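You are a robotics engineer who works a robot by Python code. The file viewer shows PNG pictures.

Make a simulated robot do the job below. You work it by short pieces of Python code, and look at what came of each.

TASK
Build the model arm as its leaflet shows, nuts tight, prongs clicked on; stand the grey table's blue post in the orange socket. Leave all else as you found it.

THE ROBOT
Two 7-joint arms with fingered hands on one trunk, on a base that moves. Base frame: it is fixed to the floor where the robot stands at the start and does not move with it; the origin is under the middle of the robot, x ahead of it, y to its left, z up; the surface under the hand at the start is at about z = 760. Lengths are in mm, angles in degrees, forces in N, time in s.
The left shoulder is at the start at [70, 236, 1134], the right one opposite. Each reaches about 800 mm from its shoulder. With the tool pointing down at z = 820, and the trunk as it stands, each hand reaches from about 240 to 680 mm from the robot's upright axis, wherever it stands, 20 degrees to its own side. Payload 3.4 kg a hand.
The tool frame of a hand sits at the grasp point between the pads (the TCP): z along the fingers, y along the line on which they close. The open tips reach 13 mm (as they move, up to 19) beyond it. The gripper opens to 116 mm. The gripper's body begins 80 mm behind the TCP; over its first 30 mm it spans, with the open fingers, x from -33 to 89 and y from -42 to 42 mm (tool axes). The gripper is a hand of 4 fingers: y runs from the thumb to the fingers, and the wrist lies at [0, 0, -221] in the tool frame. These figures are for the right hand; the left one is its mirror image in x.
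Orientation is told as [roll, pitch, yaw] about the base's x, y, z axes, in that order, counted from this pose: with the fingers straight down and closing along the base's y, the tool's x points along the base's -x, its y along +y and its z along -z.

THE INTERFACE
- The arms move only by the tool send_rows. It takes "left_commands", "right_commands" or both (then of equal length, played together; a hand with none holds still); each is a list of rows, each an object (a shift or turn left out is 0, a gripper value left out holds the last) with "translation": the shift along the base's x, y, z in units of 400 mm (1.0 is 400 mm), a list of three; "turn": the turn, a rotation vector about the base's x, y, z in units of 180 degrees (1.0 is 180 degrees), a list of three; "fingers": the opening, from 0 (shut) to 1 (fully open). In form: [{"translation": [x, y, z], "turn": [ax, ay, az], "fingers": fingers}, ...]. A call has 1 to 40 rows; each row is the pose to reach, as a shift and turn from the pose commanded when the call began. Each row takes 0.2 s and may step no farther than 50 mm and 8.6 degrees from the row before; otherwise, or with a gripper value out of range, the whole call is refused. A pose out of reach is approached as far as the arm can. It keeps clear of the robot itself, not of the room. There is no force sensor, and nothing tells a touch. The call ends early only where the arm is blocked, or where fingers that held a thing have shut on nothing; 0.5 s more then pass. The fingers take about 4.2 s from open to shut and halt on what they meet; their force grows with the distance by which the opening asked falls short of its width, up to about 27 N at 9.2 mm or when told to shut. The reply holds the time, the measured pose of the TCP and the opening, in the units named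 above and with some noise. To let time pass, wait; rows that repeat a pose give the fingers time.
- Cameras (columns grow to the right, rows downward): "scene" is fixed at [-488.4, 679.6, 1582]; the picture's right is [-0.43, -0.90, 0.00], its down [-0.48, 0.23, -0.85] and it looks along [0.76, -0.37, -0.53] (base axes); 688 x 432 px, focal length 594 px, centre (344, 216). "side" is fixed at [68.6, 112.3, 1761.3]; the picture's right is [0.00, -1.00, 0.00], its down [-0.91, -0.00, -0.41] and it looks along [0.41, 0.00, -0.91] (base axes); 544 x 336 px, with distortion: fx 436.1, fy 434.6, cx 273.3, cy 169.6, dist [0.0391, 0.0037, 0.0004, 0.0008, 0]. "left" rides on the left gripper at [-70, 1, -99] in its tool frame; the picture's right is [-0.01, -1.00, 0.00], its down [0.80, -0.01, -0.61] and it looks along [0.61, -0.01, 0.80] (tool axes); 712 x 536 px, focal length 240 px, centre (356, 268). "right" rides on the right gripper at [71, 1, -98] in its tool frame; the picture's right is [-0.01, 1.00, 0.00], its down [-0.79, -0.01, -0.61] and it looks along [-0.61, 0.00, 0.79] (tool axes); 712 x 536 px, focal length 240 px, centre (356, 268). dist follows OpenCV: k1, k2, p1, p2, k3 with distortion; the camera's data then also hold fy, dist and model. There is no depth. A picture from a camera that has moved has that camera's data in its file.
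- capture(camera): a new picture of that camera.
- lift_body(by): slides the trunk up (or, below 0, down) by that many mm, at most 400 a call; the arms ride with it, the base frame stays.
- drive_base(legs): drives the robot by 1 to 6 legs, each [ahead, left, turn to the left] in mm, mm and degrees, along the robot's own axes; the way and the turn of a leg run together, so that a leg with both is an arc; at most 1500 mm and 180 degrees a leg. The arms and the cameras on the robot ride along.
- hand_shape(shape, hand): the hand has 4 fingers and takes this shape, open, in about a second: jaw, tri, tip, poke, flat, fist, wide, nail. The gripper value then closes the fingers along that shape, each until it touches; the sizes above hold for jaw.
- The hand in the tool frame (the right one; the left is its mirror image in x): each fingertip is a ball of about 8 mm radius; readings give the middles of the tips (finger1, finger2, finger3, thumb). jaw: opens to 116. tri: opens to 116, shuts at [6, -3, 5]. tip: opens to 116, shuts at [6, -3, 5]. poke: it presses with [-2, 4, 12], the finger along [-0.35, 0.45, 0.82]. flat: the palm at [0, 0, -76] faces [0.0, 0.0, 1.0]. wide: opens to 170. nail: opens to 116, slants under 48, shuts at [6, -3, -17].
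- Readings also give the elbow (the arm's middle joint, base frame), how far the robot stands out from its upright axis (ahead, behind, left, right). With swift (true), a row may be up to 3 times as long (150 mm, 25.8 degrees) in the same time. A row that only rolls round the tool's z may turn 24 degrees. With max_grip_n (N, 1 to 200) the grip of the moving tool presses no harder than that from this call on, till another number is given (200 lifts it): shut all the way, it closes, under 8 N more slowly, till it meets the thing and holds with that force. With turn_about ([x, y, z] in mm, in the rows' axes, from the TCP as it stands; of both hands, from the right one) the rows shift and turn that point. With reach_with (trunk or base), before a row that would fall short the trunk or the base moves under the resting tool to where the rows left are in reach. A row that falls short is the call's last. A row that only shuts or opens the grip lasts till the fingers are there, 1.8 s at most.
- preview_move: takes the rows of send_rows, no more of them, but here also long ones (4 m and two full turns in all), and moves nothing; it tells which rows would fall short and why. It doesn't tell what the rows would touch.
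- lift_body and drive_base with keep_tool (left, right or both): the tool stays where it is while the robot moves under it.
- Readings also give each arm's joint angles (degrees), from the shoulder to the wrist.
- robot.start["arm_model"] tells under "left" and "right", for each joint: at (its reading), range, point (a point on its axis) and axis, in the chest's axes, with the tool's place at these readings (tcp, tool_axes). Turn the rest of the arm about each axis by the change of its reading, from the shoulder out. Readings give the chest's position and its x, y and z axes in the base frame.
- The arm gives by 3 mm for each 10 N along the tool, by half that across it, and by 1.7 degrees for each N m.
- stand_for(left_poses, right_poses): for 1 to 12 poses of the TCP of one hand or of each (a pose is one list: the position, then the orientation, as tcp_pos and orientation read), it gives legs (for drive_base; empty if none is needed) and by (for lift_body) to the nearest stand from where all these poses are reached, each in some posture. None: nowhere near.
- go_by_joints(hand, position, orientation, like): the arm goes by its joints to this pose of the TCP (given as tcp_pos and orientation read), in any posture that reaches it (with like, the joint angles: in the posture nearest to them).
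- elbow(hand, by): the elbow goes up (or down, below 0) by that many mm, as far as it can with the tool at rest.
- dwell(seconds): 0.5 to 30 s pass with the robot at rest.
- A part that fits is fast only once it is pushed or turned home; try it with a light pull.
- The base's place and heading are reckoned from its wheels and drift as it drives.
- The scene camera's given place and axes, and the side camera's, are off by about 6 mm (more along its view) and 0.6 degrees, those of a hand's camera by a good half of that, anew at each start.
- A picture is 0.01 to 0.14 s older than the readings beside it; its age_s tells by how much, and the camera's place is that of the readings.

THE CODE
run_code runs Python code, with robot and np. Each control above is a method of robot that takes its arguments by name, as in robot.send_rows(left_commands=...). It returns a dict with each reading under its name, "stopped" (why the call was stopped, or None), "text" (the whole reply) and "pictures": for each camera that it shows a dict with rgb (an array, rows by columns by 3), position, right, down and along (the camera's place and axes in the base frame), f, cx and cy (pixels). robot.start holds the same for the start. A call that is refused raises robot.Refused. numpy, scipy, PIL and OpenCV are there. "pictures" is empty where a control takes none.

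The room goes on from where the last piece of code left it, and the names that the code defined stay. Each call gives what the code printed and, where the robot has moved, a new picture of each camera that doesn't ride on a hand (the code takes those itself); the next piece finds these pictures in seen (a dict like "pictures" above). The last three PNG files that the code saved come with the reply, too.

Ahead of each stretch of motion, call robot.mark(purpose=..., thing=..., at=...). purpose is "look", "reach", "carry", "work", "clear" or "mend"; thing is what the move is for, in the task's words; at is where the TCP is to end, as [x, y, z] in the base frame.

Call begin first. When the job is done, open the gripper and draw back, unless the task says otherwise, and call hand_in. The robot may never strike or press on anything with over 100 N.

Request:
begin()

```text
The code runs in /workdir/runs/start0.
t: 0.0
left_tcp_pos: [488.5, 52.1, 1001.0]
left_orientation: [0.1, 0.1, 0.0]
left_grip_width: 115.8
left_shape: jaw
left_fingertips: [[-19.2, 66.1, 5.0], [18.7, 65.7, 4.1], [19.9, -65.5, 4.8], [-19.2, -66.1, 5.4]]
left_joint angles: [88.3, 20.2, -72.0, 86.1, -92.9, 107.2, -24.9]
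left_elbow: [337.3, 304.7, 1135.7]
right_tcp_pos: [398.5, -327.0, 1025.0]
right_orientation: [-0.1, 0.0, 0.1]
right_grip_width: 116.1
right_shape: jaw
right_fingertips: [[18.5, 65.8, 5.2], [-18.5, 66.3, 5.2], [-18.8, -66.4, 5.0], [19.4, -65.5, 4.7]]
right_joint angles: [69.6, 71.9, -45.6, 115.5, 95.2, -115.1, -47.7]
right_elbow: [174.7, -489.5, 1119.0]
trunk travel left (down, up): [-641.0, 299.0]
robot x, y, heading: [-0.9, 0.5, 0.1]
stands out: [583.0, 263.0, 375.0, 563.0]
chest position: [3.7, -0.8, 1132.9]
chest axes: [[1.0, 0.0, -0.0028], [0.0, 1.0, 0.0011], [0.0028, -0.0011, 1.0]]
at 0 s; pictures: scene, side
```

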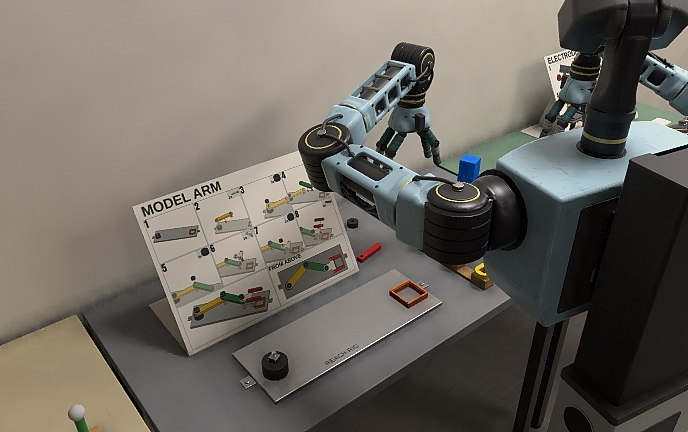

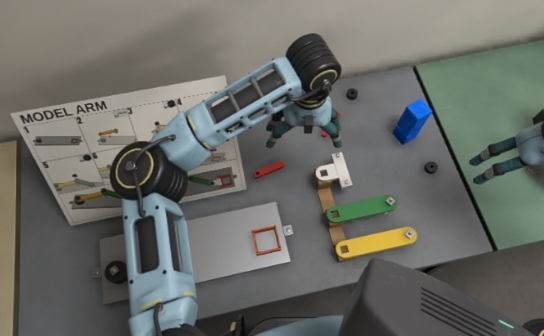

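```python
from PIL import Image
import cv2, json
print(robot.start.keys())
print(robot.start['arm_model'])
def cap(c):
    r=robot.capture(camera=c)
    return r['pictures'][c]
P={}
for c in ['scene','side','left','right']:
    P[c]=cap(c)
    print(c,{k:v for k,v in P[c].items() if k!='rgb'})
def save(p,name,box=None,s=2):
    im=Image.fromarray(p['rgb'] if isinstance(p,dict) else p)
    if box: im=im.crop(box)
    im=im.resize((int(im.width*s),int(im.height*s)),Image.LANCZOS)
    im.save(name)
save(P['scene'],'a.png',(120,140,380,370),5)
save(P['left'],'b.png',None,2)
save(P['right'],'c.png',None,2)
```

```text
dict_keys(['stopped', 'text', 't', 'left_tcp_pos', 'left_orientation', 'left_grip_width', 'left_shape', 'left_fingertips', 'left_joint angles', 'left_elbow', 'right_tcp_pos', 'right_orientation', 'right_grip_width', 'right_shape', 'right_fingertips', 'right_joint angles', 'right_elbow', 'trunk travel left (down, up)', 'robot x, y, heading', 'stands out', 'chest position', 'chest axes', 'pictures', 'arm_model'])
{'left': {'at': [88.34, 20.25, -72.02, 86.08, -92.94, 107.2, -24.87], 'range': [[-66.0, 170.0], [-23.0, 147.0], [-147.0, 147.0], [2.0, 144.0], [-164.0, 164.0], [-115.0, 115.0], [-172.0, 172.0]], 'point': [[66.9, 170.4, 0.1], [66.9, 237.3, 0.0], [143.8, 265.7, -2.0], [333.0, 306.4, 1.8], [398.1, 233.9, 29.5], [480.7, 55.1, 91.1], [481.0, 55.0, 36.1]], 'axis': [[0.0, -1.0, 0.0011], [0.0261, 0.0011, 0.9997], [-0.9379, -0.3461, 0.0249], [0.0819, -0.2906, -0.9533], [-0.4004, 0.8664, -0.2985], [0.9073, 0.4206, 0.0036], [-0.0045, 0.0011, 1.0]], 'slides': [False, False, False, False, False, False, False], 'tcp': [481.7, 54.8, -130.3], 'tool_axes': [[-1.0, -0.0001, -0.0045], [-0.0001, 1.0, -0.0011], [0.0045, -0.0011, -1.0]]}, 'right': {'at': [69.64, 71.85, -45.62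, 115.52, 95.15, -115.11, -47.67], 'range': [[-66.0, 170.0], [-23.0, 147.0], [-147.0, 147.0], [2.0, 144.0], [-164.0, 164.0], [-115.0, 115.0], [-172.0, 172.0]], 'point': [[66.9, -168.0, 0.5], [66.9, -234.9, 0.5], [90.9, -312.8, -8.2], [172.0, -488.4, -16.5], [255.2, -450.9, 27.3], [392.9, -324.9, 115.3], [393.2, -325.0, 60.3]], 'axis': [[0.0, -1.0, 0.0011], [-0.3454, -0.001, -0.9385], [0.2923, -0.9504, -0.1065], [-0.3769, -0.2169, 0.9005], [0.6673, 0.6107, 0.4264], [0.6736, -0.7391, 0.0043], [0.0045, -0.0017, -1.0]], 'slides': [False, False, False, False, False, False, False], 'tcp': [393.9, -325.3, -106.1], 'tool_axes': [[-1.0, -0.0004, -0.0045], [-0.0004, 1.0, -0.0017], [0.0045, -0.0017, -1.0]]}}
scene {'position': array([-488.4,  679.6, 1582. ]), 'right': array([-0.435 , -0.9004,  0.    ]), 'down': array([-0.4763,  0.2301, -0.8487]), 'along': array([ 0.7642, -0.3692, -0.5289]), 'f': 593.5, 'cx': 344.0, 'cy': 216.0, 'age_s': 0.14}
side {'position': array([  68.6,  112.3, 1761.3]), 'right': array([ 7.e-04, -1.e+00,  0.e+00]), 'down': array([-9.126e-01, -6.000e-04, -4.089e-01]), 'along': array([ 4.089e-01,  3.000e-04, -9.126e-01]), 'f': 436.1, 'cx': 273.3, 'cy': 169.6, 'fy': 434.6, 'dist': array([0.0391, 0.0037, 0.0004, 0.0008, 0.    ]), 'model': 'radial', 'age_s': 0.112}
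left {'position': array([ 557.7,   54.3, 1100. ]), 'right': array([ 1.03e-02, -1.00e+00,  9.00e-04]), 'down': array([-0.7939, -0.0077,  0.608 ]), 'along': array([-0.608 , -0.007 , -0.7939]), 'f': 239.7, 'cx': 356.0, 'cy': 268.0, 'age_s': 0.107}
right {'position': array([ 328.7, -327.1, 1124.1]), 'right': array([0.0095, 1.    , 0.0012]), 'down': array([ 0.7959, -0.0082,  0.6055]), 'along': array([ 0.6054, -0.0049, -0.7959]), 'f': 239.7, 'cx': 356.0, 'cy': 268.0, 'age_s': 0.14}
at 0 s; pictures: a.png, b.png, c.png
```

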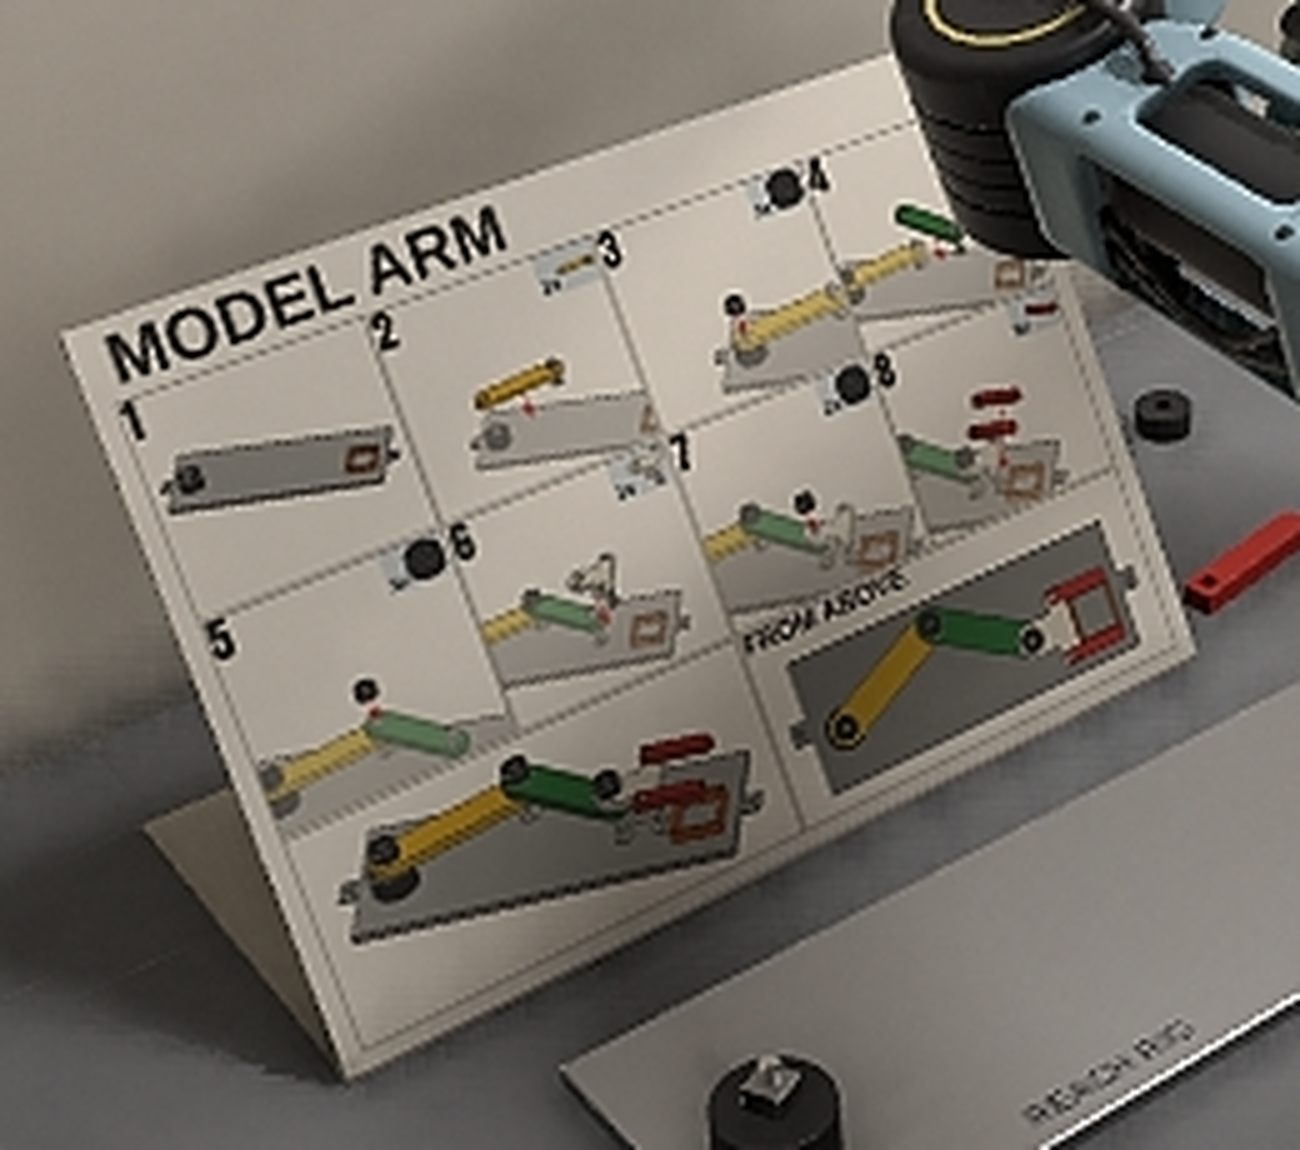

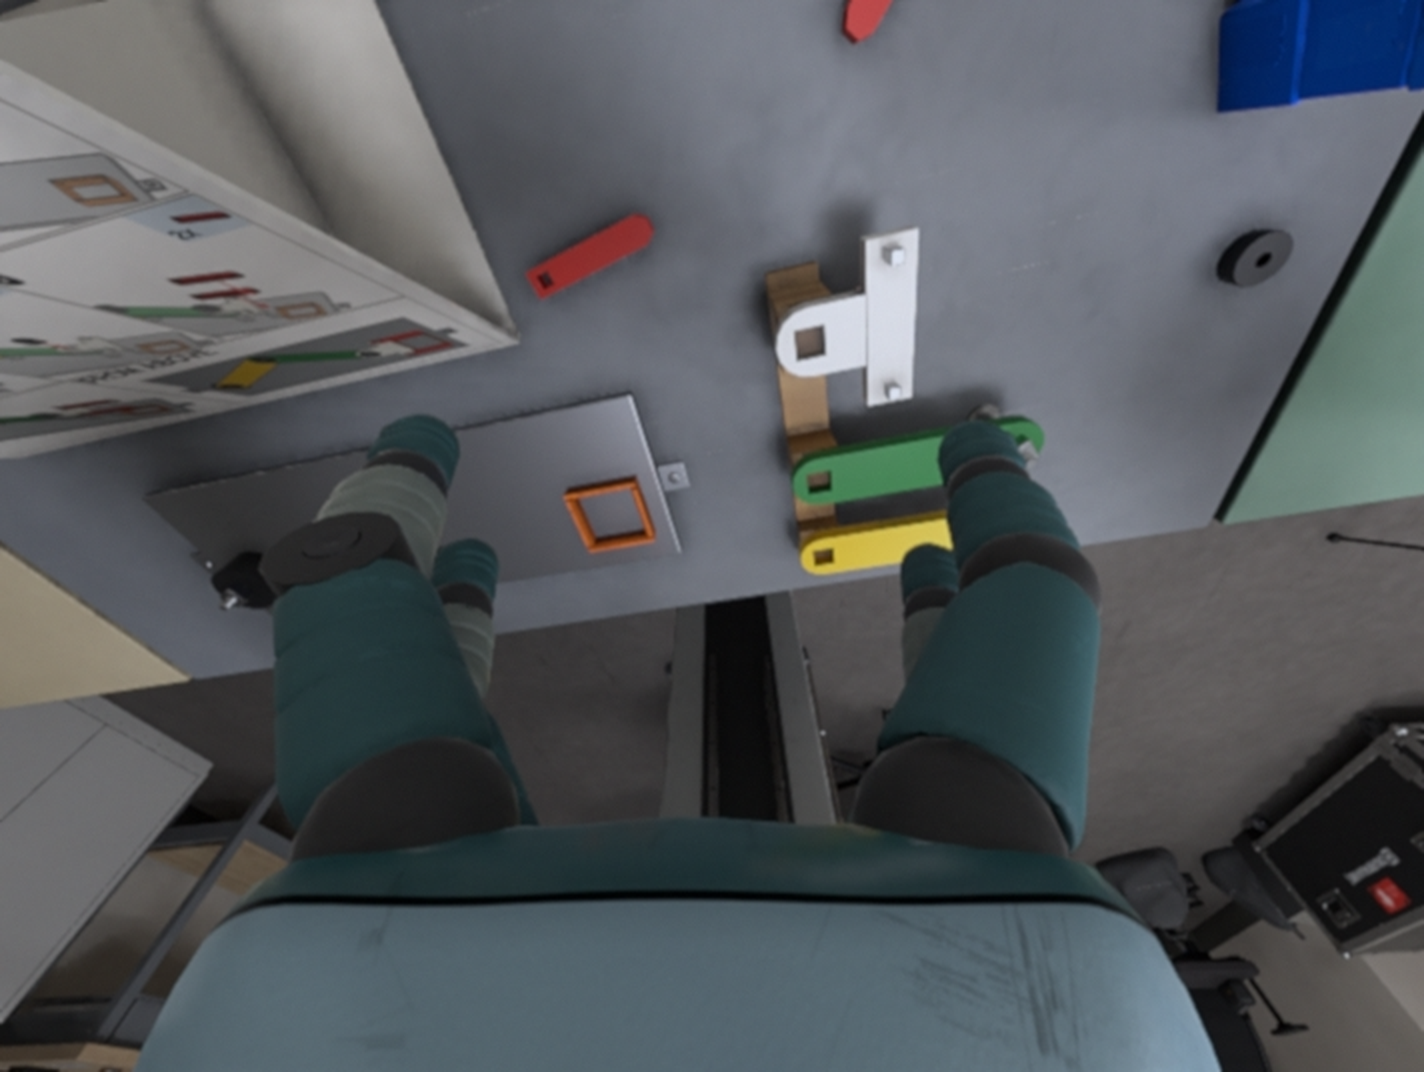

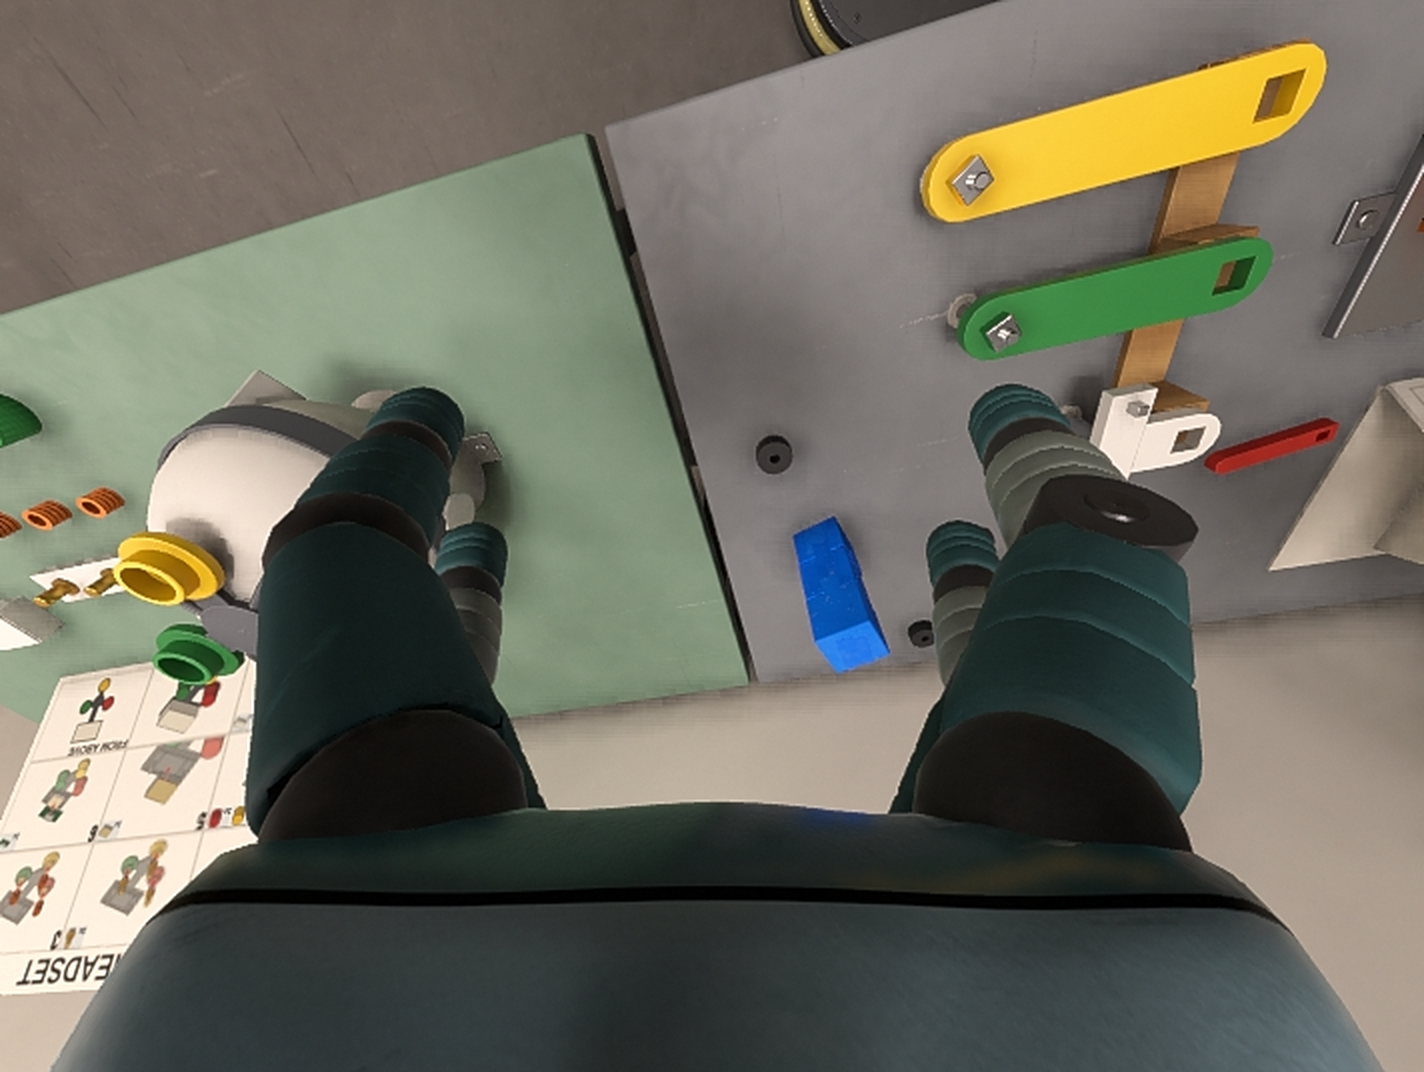

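```python
def capn(c,n=6):
    ps=[cap(c) for i in range(n)]
    p=dict(ps[-1]); p['rgb']=np.clip(np.mean([q['rgb'].astype(float) for q in ps],0)+.5,0,255).astype(np.uint8)
    for k in ['position','right','down','along']:
        p[k]=np.mean([q[k] for q in ps],0)
    return p
P0={c:capn(c) for c in ['scene','side','left','right']}
save(P0['side'],'a.png',(230,50,510,290),5)
save(P0['side'],'b.png',(0,60,300,320),5)
save(P0['scene'],'c.png',(210,190,510,420),5)
print(robot.capture(camera='side')['text'])
```

```text
taken
at 0 s; pictures: a.png, b.png, c.png
```

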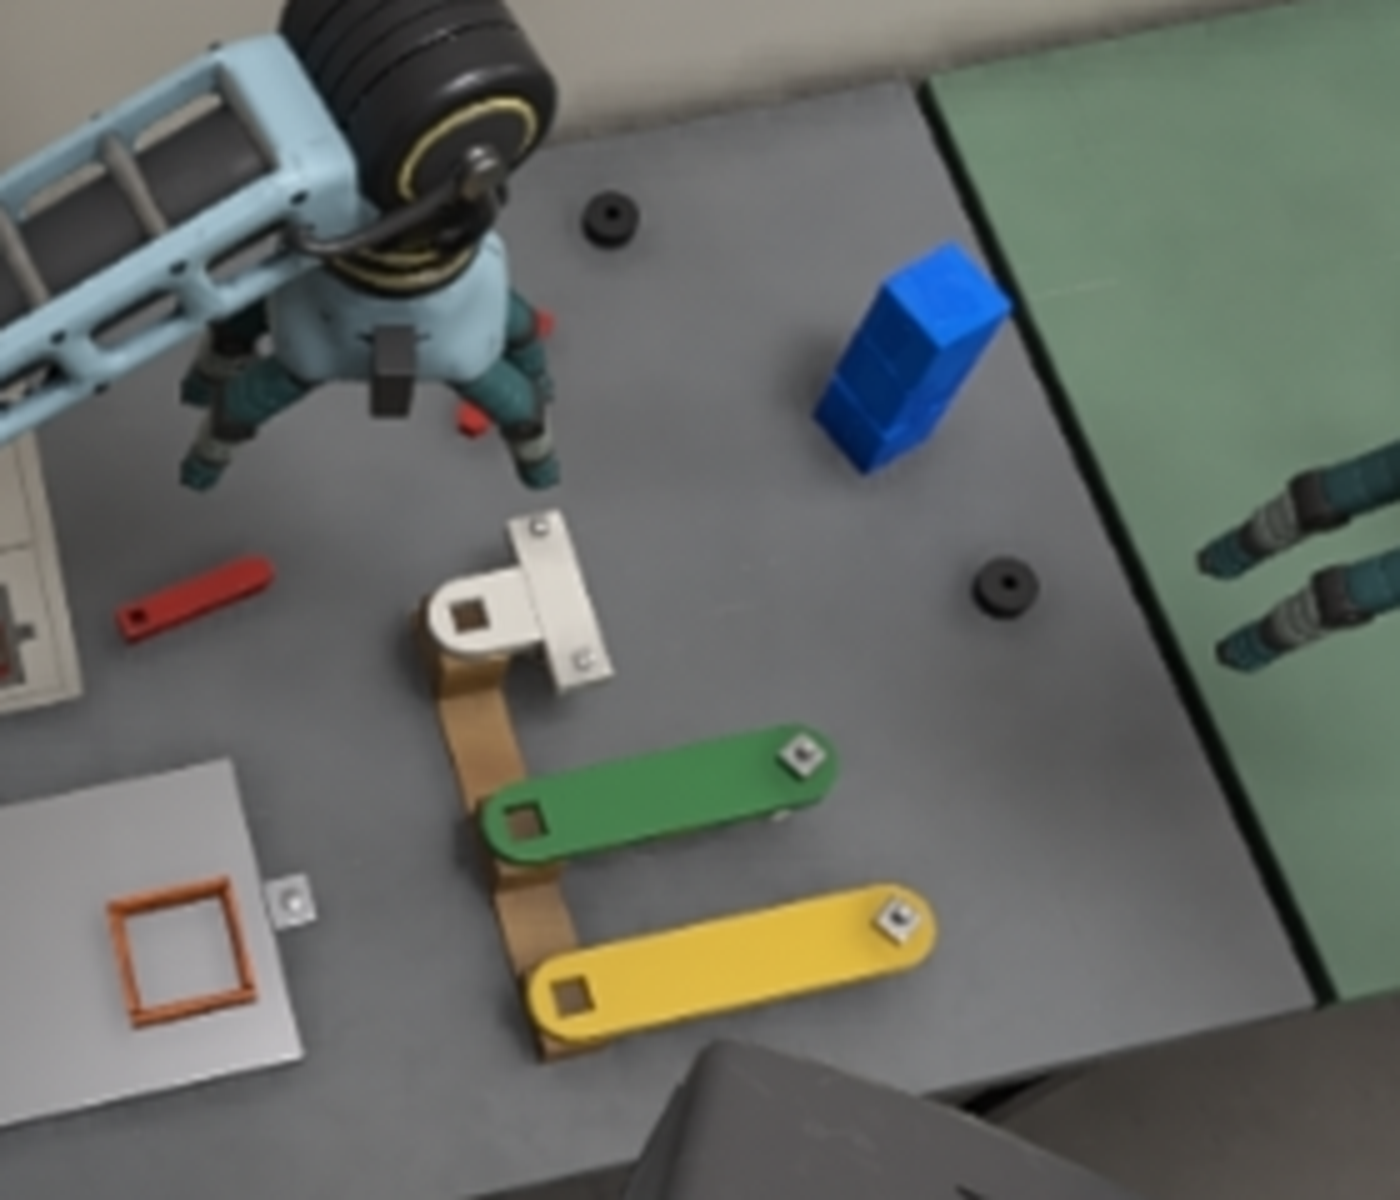

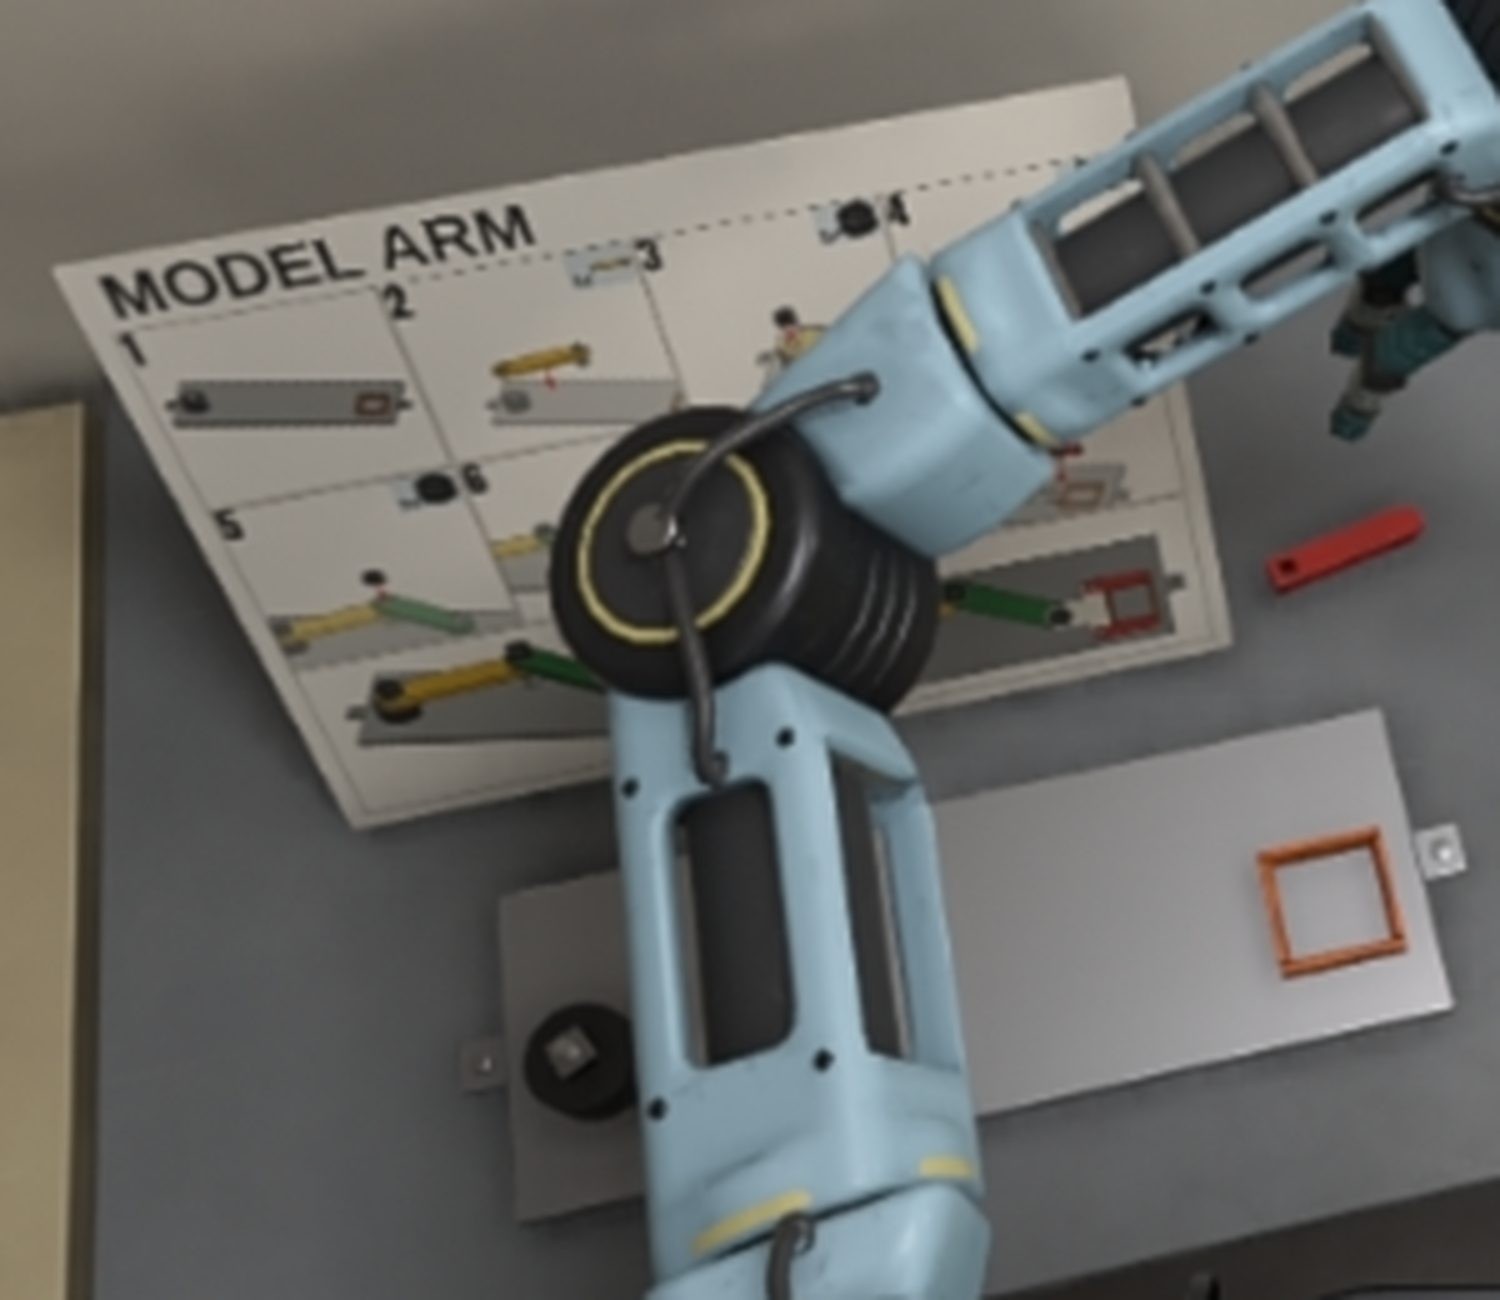

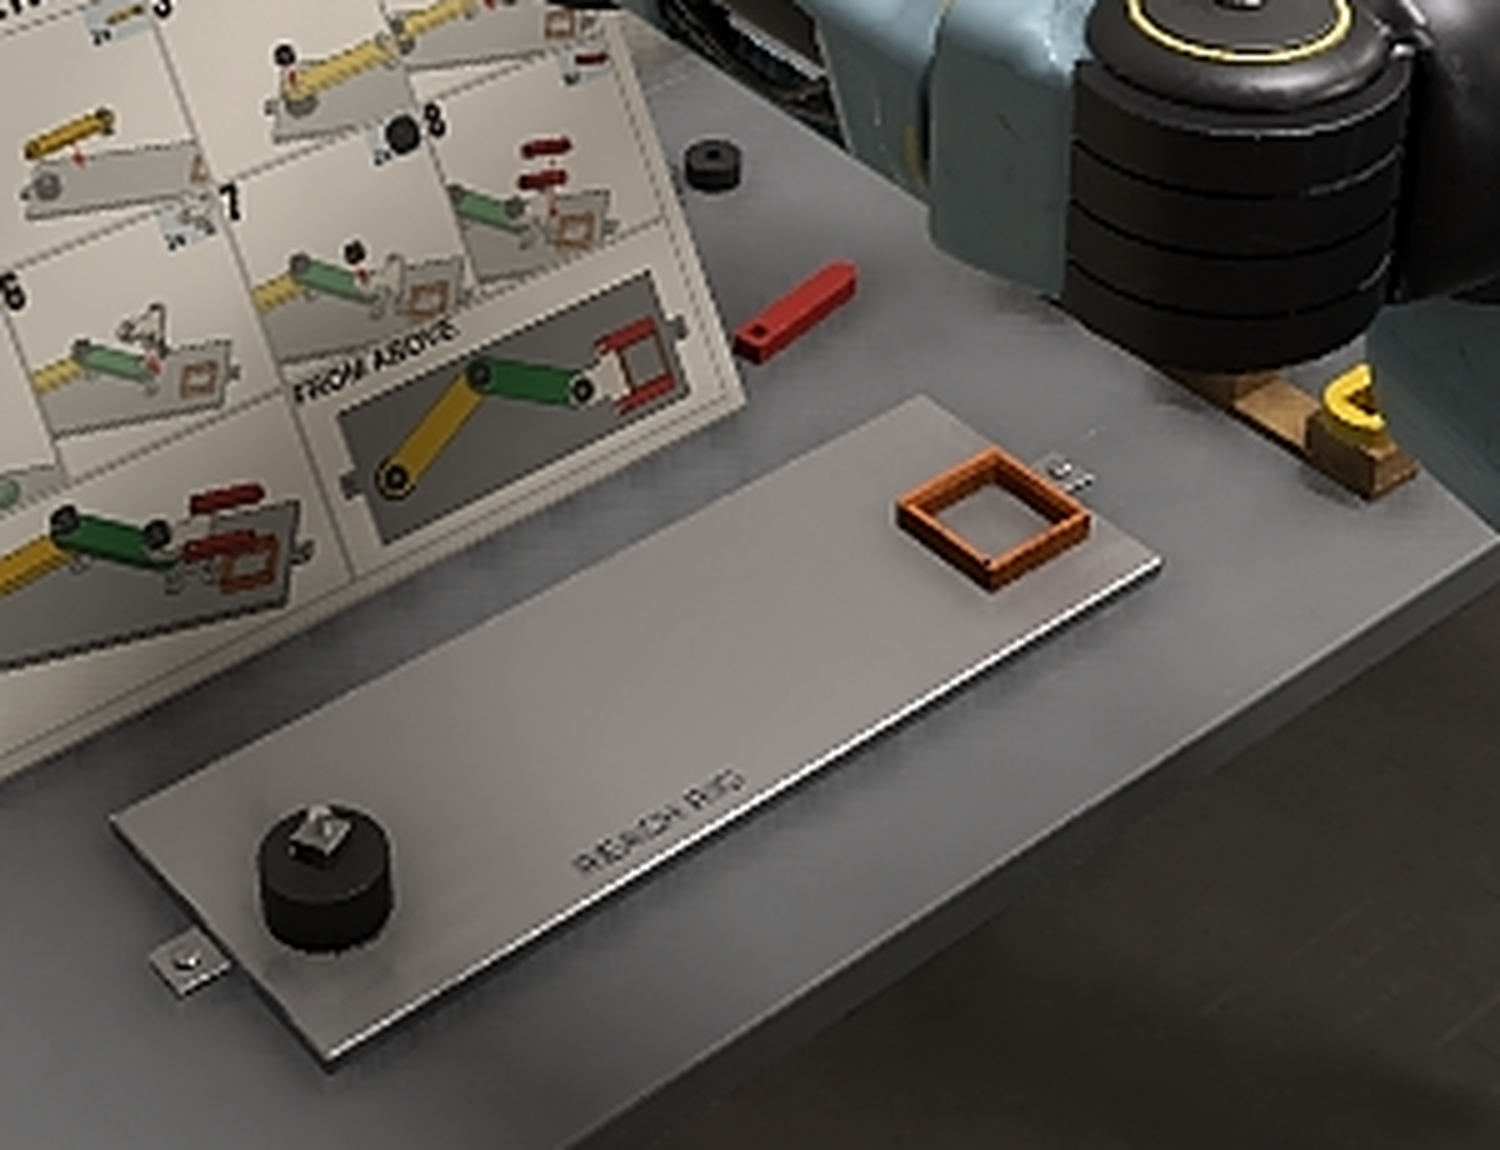

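```python
np.set_printoptions(precision=1,suppress=True)
def ray(p,u,v):
    fy=p.get('fy',p['f'])
    if 'dist' in p:
        K=np.array([[p['f'],0,p['cx']],[0,fy,p['cy']],[0,0,1]])
        x,y=cv2.undistortPoints(np.array([[[u,v]]],float),K,np.array(p['dist']))[0,0]
    else:
        x,y=(u-p['cx'])/p['f'],(v-p['cy'])/fy
    d=x*np.array(p['right'])+y*np.array(p['down'])+np.array(p['along'])
    return np.array(p['position'],float),d/np.linalg.norm(d)
def onz(p,u,v,z):
    o,d=ray(p,u,v); return o+d*(z-o[2])/d[2]
def proj(p,X):
    X=np.atleast_2d(np.array(X,float))-p['position']
    x=X@p['right']/(X@p['along']); y=X@p['down']/(X@p['along'])
    if 'dist' in p:
        k1,k2,p1,p2,k3=p['dist']; r2=x*x+y*y; s=1+k1*r2+k2*r2**2+k3*r2**3
        x,y=x*s+2*p1*x*y+p2*(r2+2*x*x),y*s+p1*(r2+2*y*y)+2*p2*x*y
    return np.c_[p['f']*x+p['cx'],p.get('fy',p['f'])*y+p['cy']]
def tri(*obs):
    A=np.zeros((3,3));b=np.zeros(3);R=[]
    for p,u,v in obs:
        o,d=ray(p,u,v);M=np.eye(3)-np.outer(d,d);A+=M;b+=M@o;R.append((o,M))
    X=np.linalg.solve(A,b)
    return X,np.array([np.linalg.norm(M@(X-o)) for o,M in R])
S,C,L,R_=P0['side'],P0['scene'],P0['left'],P0['right']
def sa(x,y): return (S,230+x/5,50+y/5)
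def sb(x,y): return (S,x/5,60+y/5)
def sc(x,y): return (C,210+x/5,190+y/5)
def l2(x,y): return (L,x/2,y/2)
def r2(x,y): return (R_,x/2,y/2)
print('yellow hole',tri(sa(573,995),l2(823,556),r2(1279,96)))
print('yellow stud',tri(sa(899,918),r2(978,181)))
print('green hole',tri(sa(526,820),l2(819,482),r2(1234,274)))
print('green stud',tri(sa(803,754),r2(1005,334)))
print('white hole',tri(sa(469,614),l2(809,342),r2(1187,439)))
print('white peg near',tri(sa(584,659),l2(893,392),r2(1140,408)))
print('white peg far',tri(sa(539,526),l2(895,256)))
print('nut1',tri(sa(1009,583),l2(1263,260),r2(774,459)))
print('nut2',tri(sa(612,213),r2(923,637)))
print('nut3',onz(*sc(713,154),775))
print('prong1 hole',tri(sa(136,616),l2(545,279),r2(1322,436),sc(759,329)))
print('prong1 tip',tri(sa(274,568),l2(653,223),r2(1206,464),sc(852,263)))
print('prong2 tip',tri(sa(469,430),l2(853,40)))
print('base stud',tri(sb(570,1050),sc(320,820)))
print('plate corner',tri(sa(231,759),l2(631,396),r2(1326,335),sc(922,394)))
print('plate corner',tri(sa(302,1056),l2(680,552),sc(1160,560)))
print('plate corner',tri(sb(500,895),sc(110,820)))
print('plate corner',tri(sb(520,1220),sc(328,1058)))
print('screw',tri(sa(291,903),l2(674,477),r2(1366,219),sc(1063,470)))
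print('table corner',tri(sa(1316,1003),l2(1212,524),r2(606,126)))
for a,b,c in [((108,901),(566,491),(897,501)),((229,877),(637,478),(996,447)),((256,994),(656,541),(1090,516)),((134,1020),(590,552),(992,570))]:
    print('socket',tri(sa(*a),l2(*b),sc(*c)))
for a,b in [((950,242),(835,673)),((1010,306),(817,641)),((940,349),(870,620)),((884,284),(890,654))]:
    print('post top',tri(sa(*a),r2(*b)))
```

```text
yellow hole (array([303.9, -42.8, 798.2]), array([3.9, 3.6, 2.9]))
yellow stud (array([ 334.9, -189.8,  817.8]), array([1., 1.]))
green hole (array([381.8, -25.3, 810.3]), array([3.6, 3. , 3.1]))
green stud (array([ 408.5, -153.6,  826. ]), array([1.5, 1.5]))
white hole (array([480.1,  -3. , 822.1]), array([3.2, 2.5, 2.3]))
white peg near (array([454.4, -54. , 829. ]), array([3.2, 2.5, 2.4]))
white peg far (array([524.7, -39.2, 826.2]), array([1.9, 1.9]))
nut1 (array([ 518.3, -278.1,  772.2]), array([2.5, 1.5, 1. ]))
nut2 (array([738.2, -99.4, 773.3]), array([0.9, 0.9]))
nut3 [647.4 106.6 775. ]
prong1 hole (array([501.9, 154.3, 774.4]), array([2. , 1.8, 1.9, 1.1]))
prong1 tip (array([531.2,  86.5, 769.8]), array([3.2, 1.9, 3.7, 4.4]))
prong2 tip (array([608.6, -15.9, 768.1]), array([1.8, 1.8]))
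base stud (array([257.8, 456.3, 811.4]), array([1.6, 1.6]))
plate corner (array([428.1, 108.1, 769.5]), array([2.6, 2.3, 3.4, 3.1]))
plate corner (array([285.9,  76.8, 770.5]), array([3.7, 3.1, 1.3]))
plate corner (array([337.9, 515.3, 765.5]), array([0.6, 0.6]))
plate corner (array([192.5, 481.1, 768.5]), array([0.6, 0.6]))
screw (array([358.2,  79.9, 767. ]), array([2.8, 4. , 2.1, 1.7]))
table corner (array([ 311.2, -390. ,  759.2]), array([3. , 2.5, 4.5]))
socket (array([355.7, 164.4, 781.8]), array([2.8, 2. , 1.4]))
socket (array([367.8, 108.1, 782.2]), array([3.3, 2.1, 2. ]))
socket (array([310. ,  96.8, 784.4]), array([2.4, 1.5, 1. ]))
socket (array([298. , 152.5, 785. ]), array([3. , 2.5, 0.5]))
post top (array([ 644.6, -232.6,  888.3]), array([0.4, 0.4]))
post top (array([ 605.8, -252.9,  890.9]), array([1.6, 1.6]))
post top (array([ 582.9, -218.1,  891.3]), array([1.2, 1.2]))
post top (array([ 617.7, -196.7,  892.7]), array([0.6, 0.6]))
at 0 s; pictures: none, as the robot has not moved
```

```python
save(R_,'a.png',(440,0,712,260),6)
save(L,'b.png',(250,90,540,300),5)
save(R_,'c.png',(360,200,500,350),8)
```

```text
at 0 s; pictures: a.png, b.png, c.png
```

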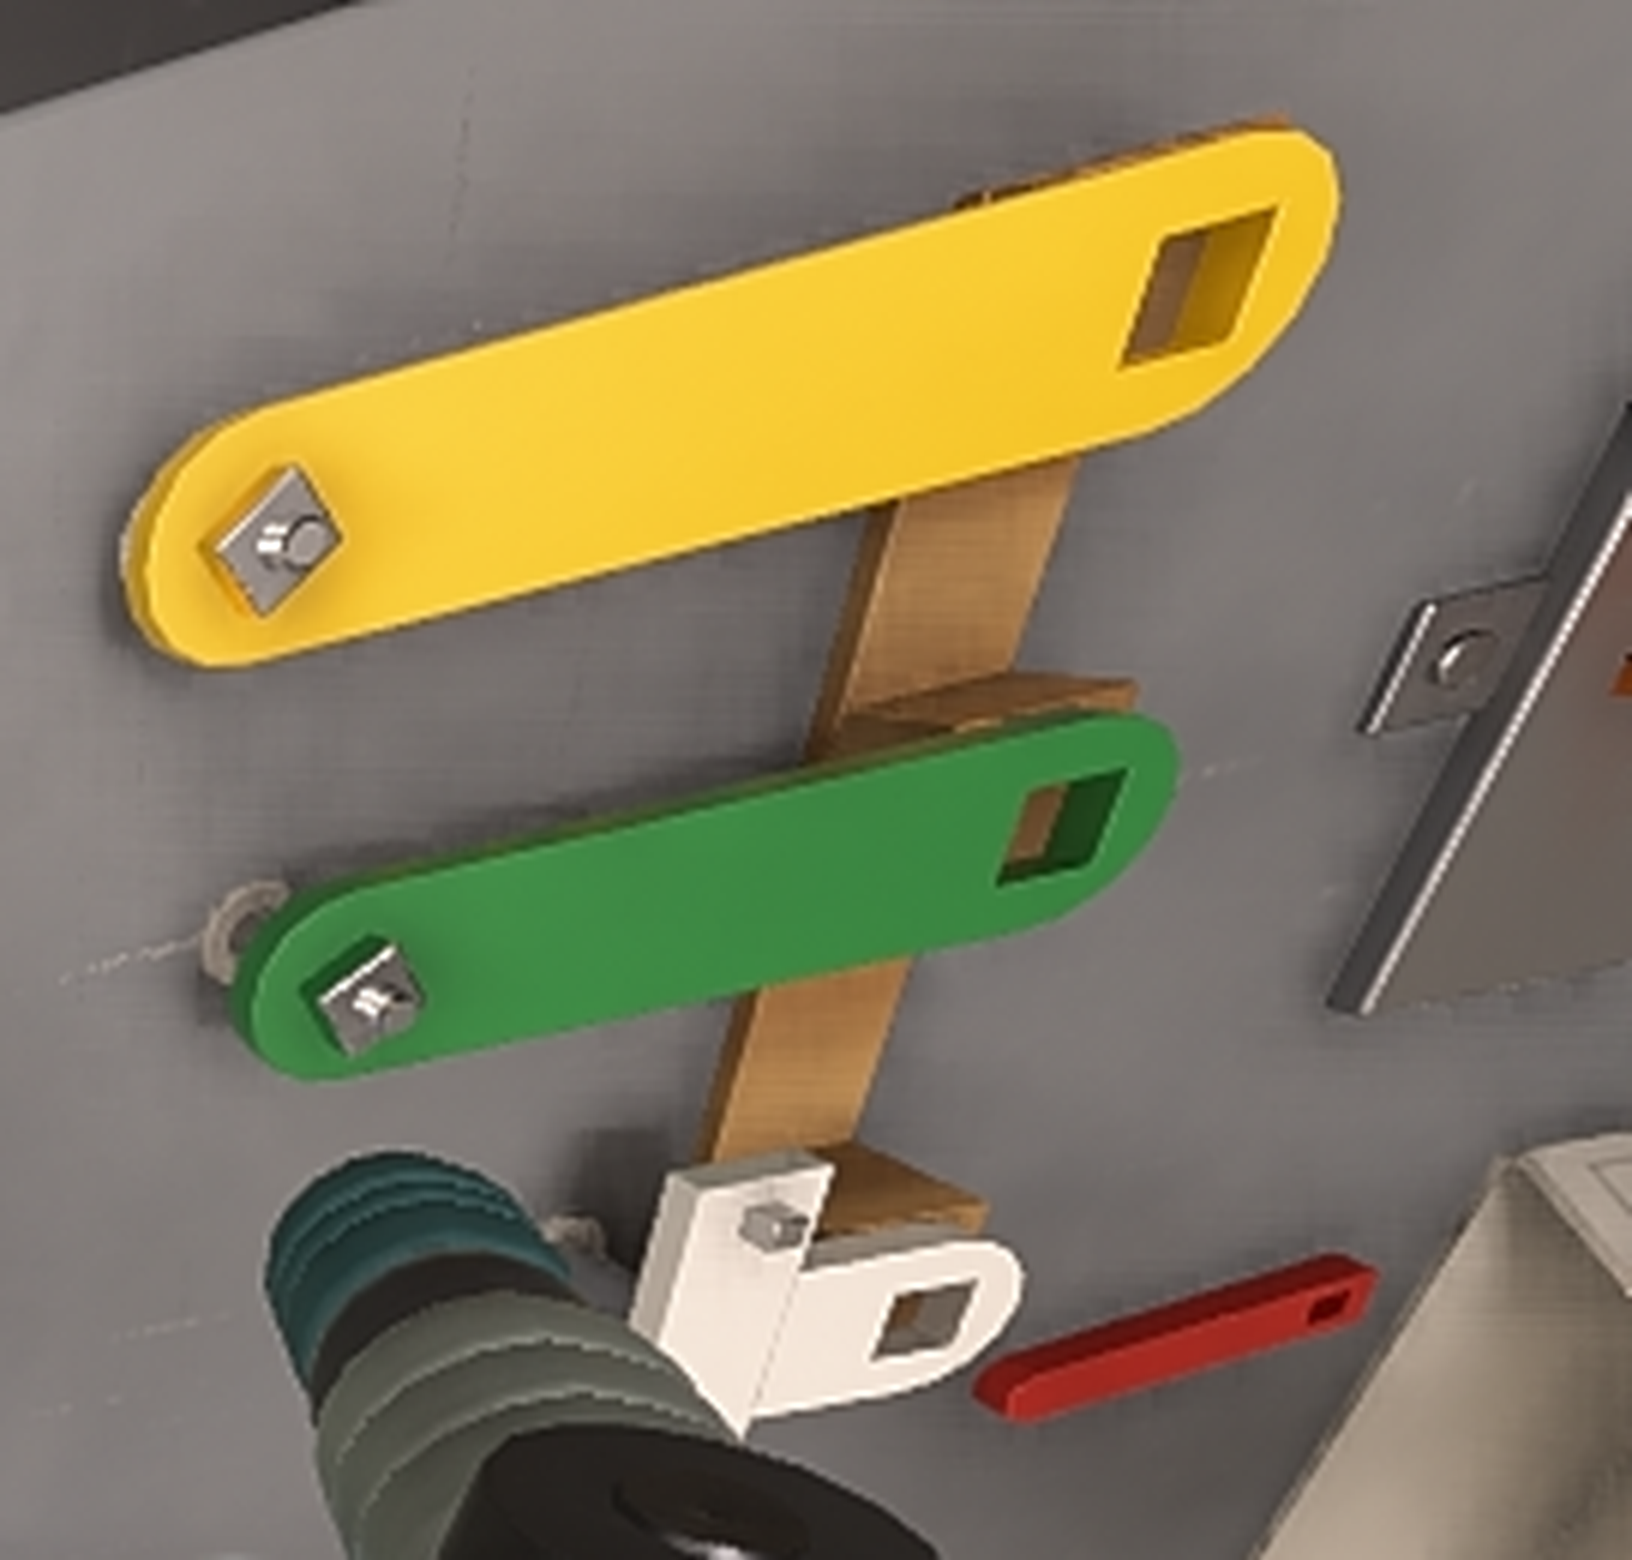

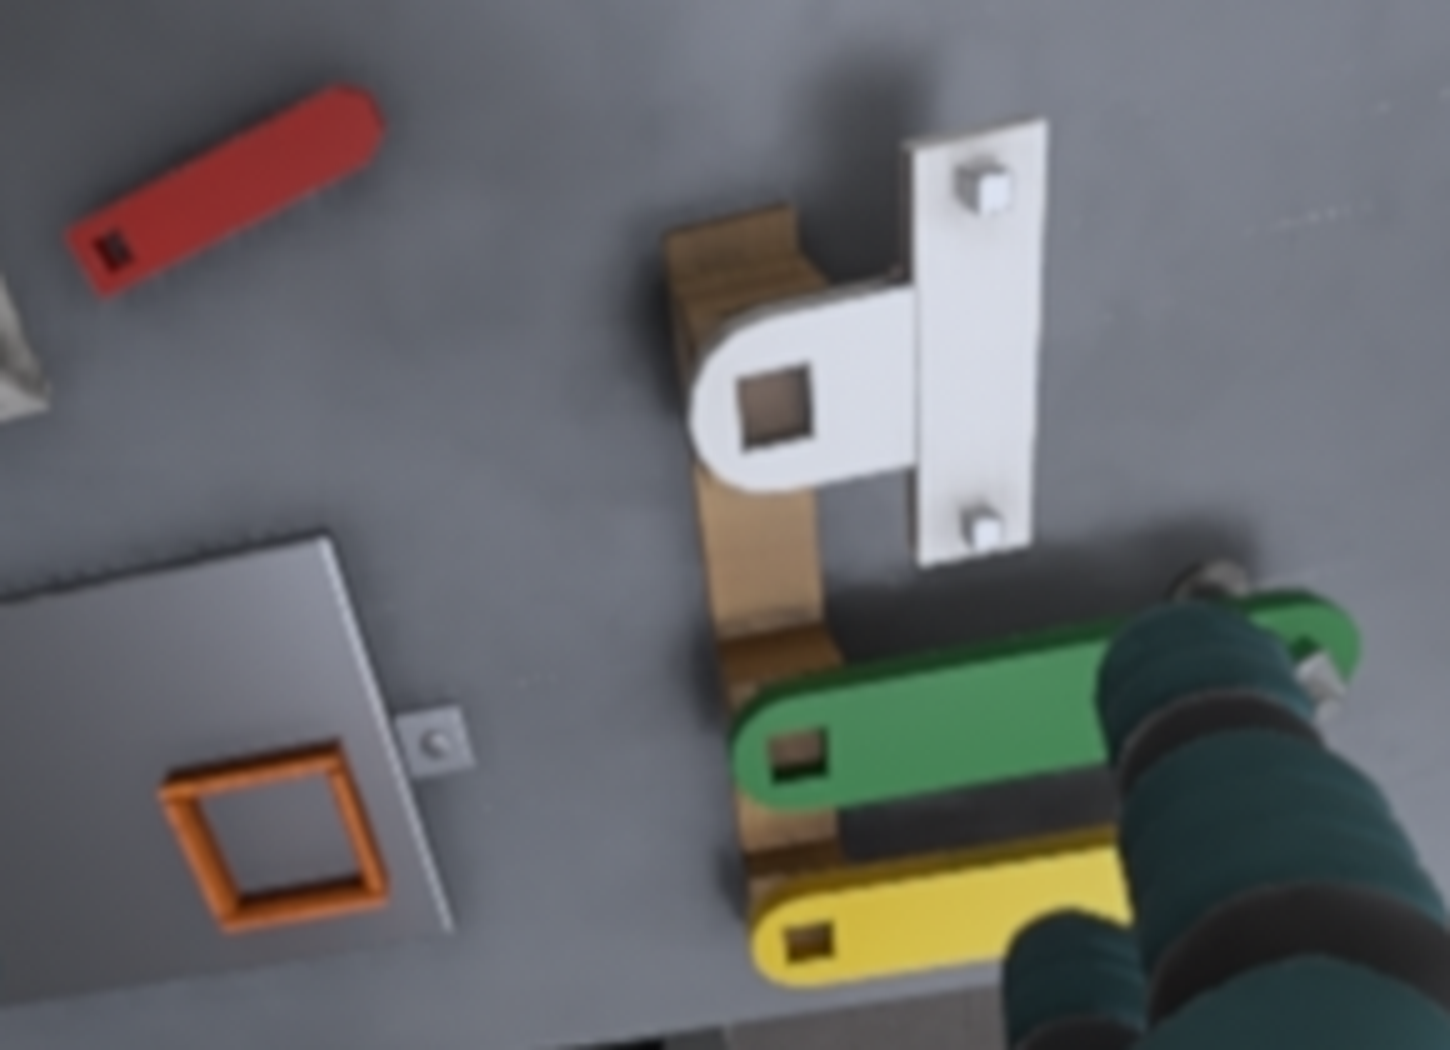

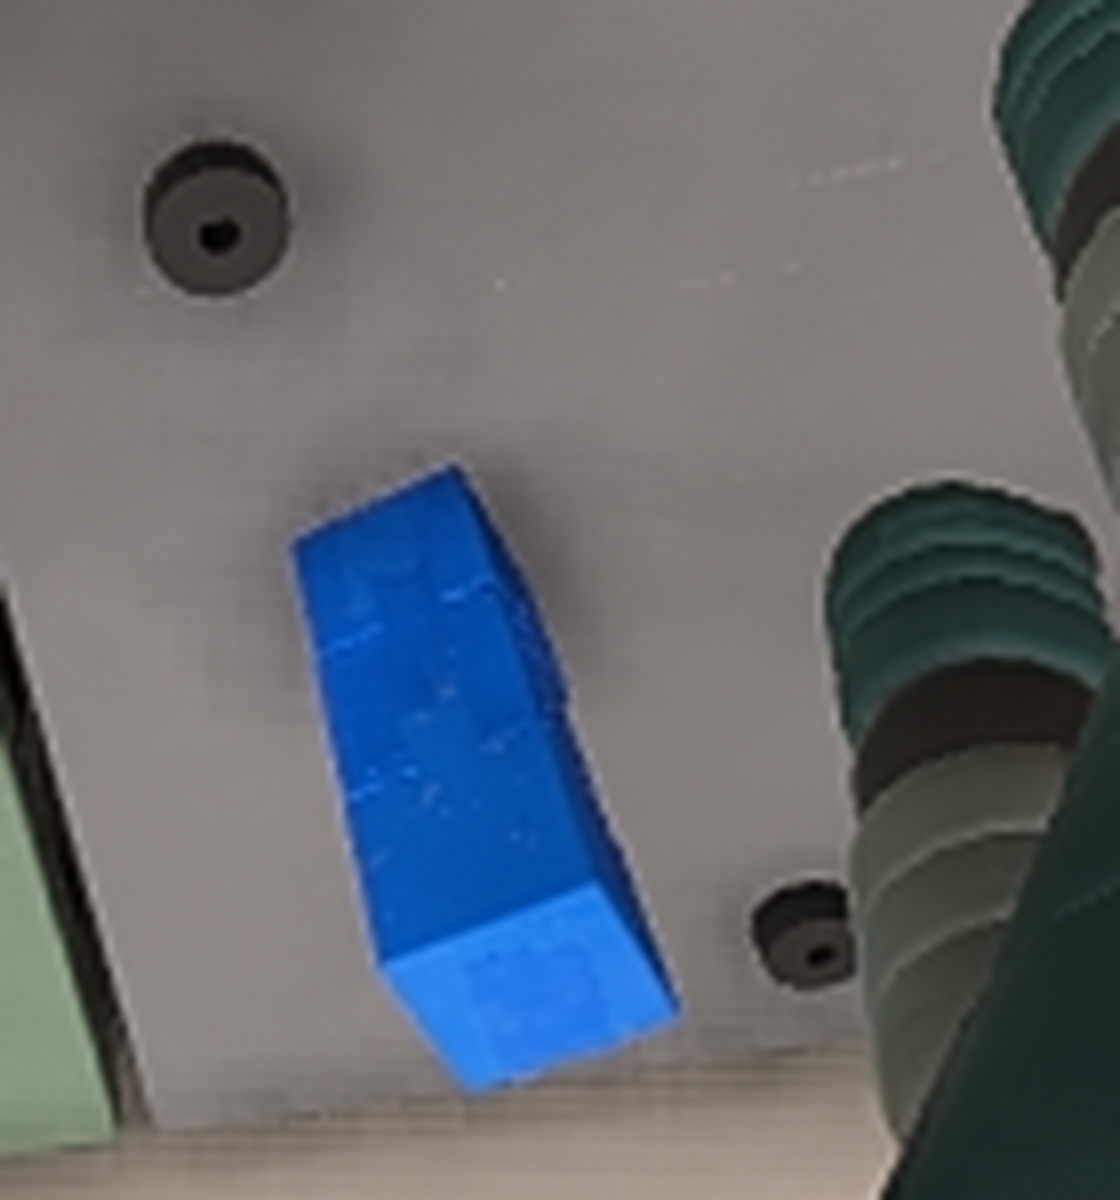

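```python
def sl(x,y): return (C,120+x/5,140+y/5)
TL=tri(sb(52,268),sl(60,332));BL=tri(sb(354,829),sl(345,1081));BR=tri(sb(1233,644),sl(1196,652),l2(520,343))
print(TL,BL,BR)
TL,BL,BR=TL[0],BL[0],BR[0];TR=TL+BR-BL
print(TR,proj(S,TR)*5-[0,300])
W=np.linalg.norm(BR-BL);H=np.linalg.norm(TL-BL);print(W,H)
def rect(p,O,ex,ey,w,h,s):
    u,v=np.meshgrid(np.arange(int(w*s))/s,np.arange(int(h*s))/s)
    X=O+u[...,None]*ex+v[...,None]*ey
    uv=proj(p,X.reshape(-1,3)).reshape(u.shape+(2,)).astype(np.float32)-0.5
    return cv2.remap(p['rgb'],uv[...,0],uv[...,1],cv2.INTER_LANCZOS4)
im=rect(C,TL,(BR-BL)/W,(BL-TL)/H,W,H,3.5)
Image.fromarray(im).save('a.png')
im=rect(S,np.array([850,600,765.]),np.array([0,-1.,0]),np.array([-1.,0,0]),1100,800,1.4)
Image.fromarray(im).save('b.png')
save(C,'c.png',None,2)
```

```text
(array([ 519.4,  623.8, 1022. ]), array([0.1, 0.1])) (array([370.8, 589.7, 762.6]), array([0.5, 0.5])) (array([463.7, 180.1, 767. ]), array([2.4, 1.2, 1.3]))
[ 612.2  214.2 1026.4] [[1118.2   71. ]]
420.0039563035287 300.889263698293
at 0 s; pictures: a.png, b.png, c.png
```

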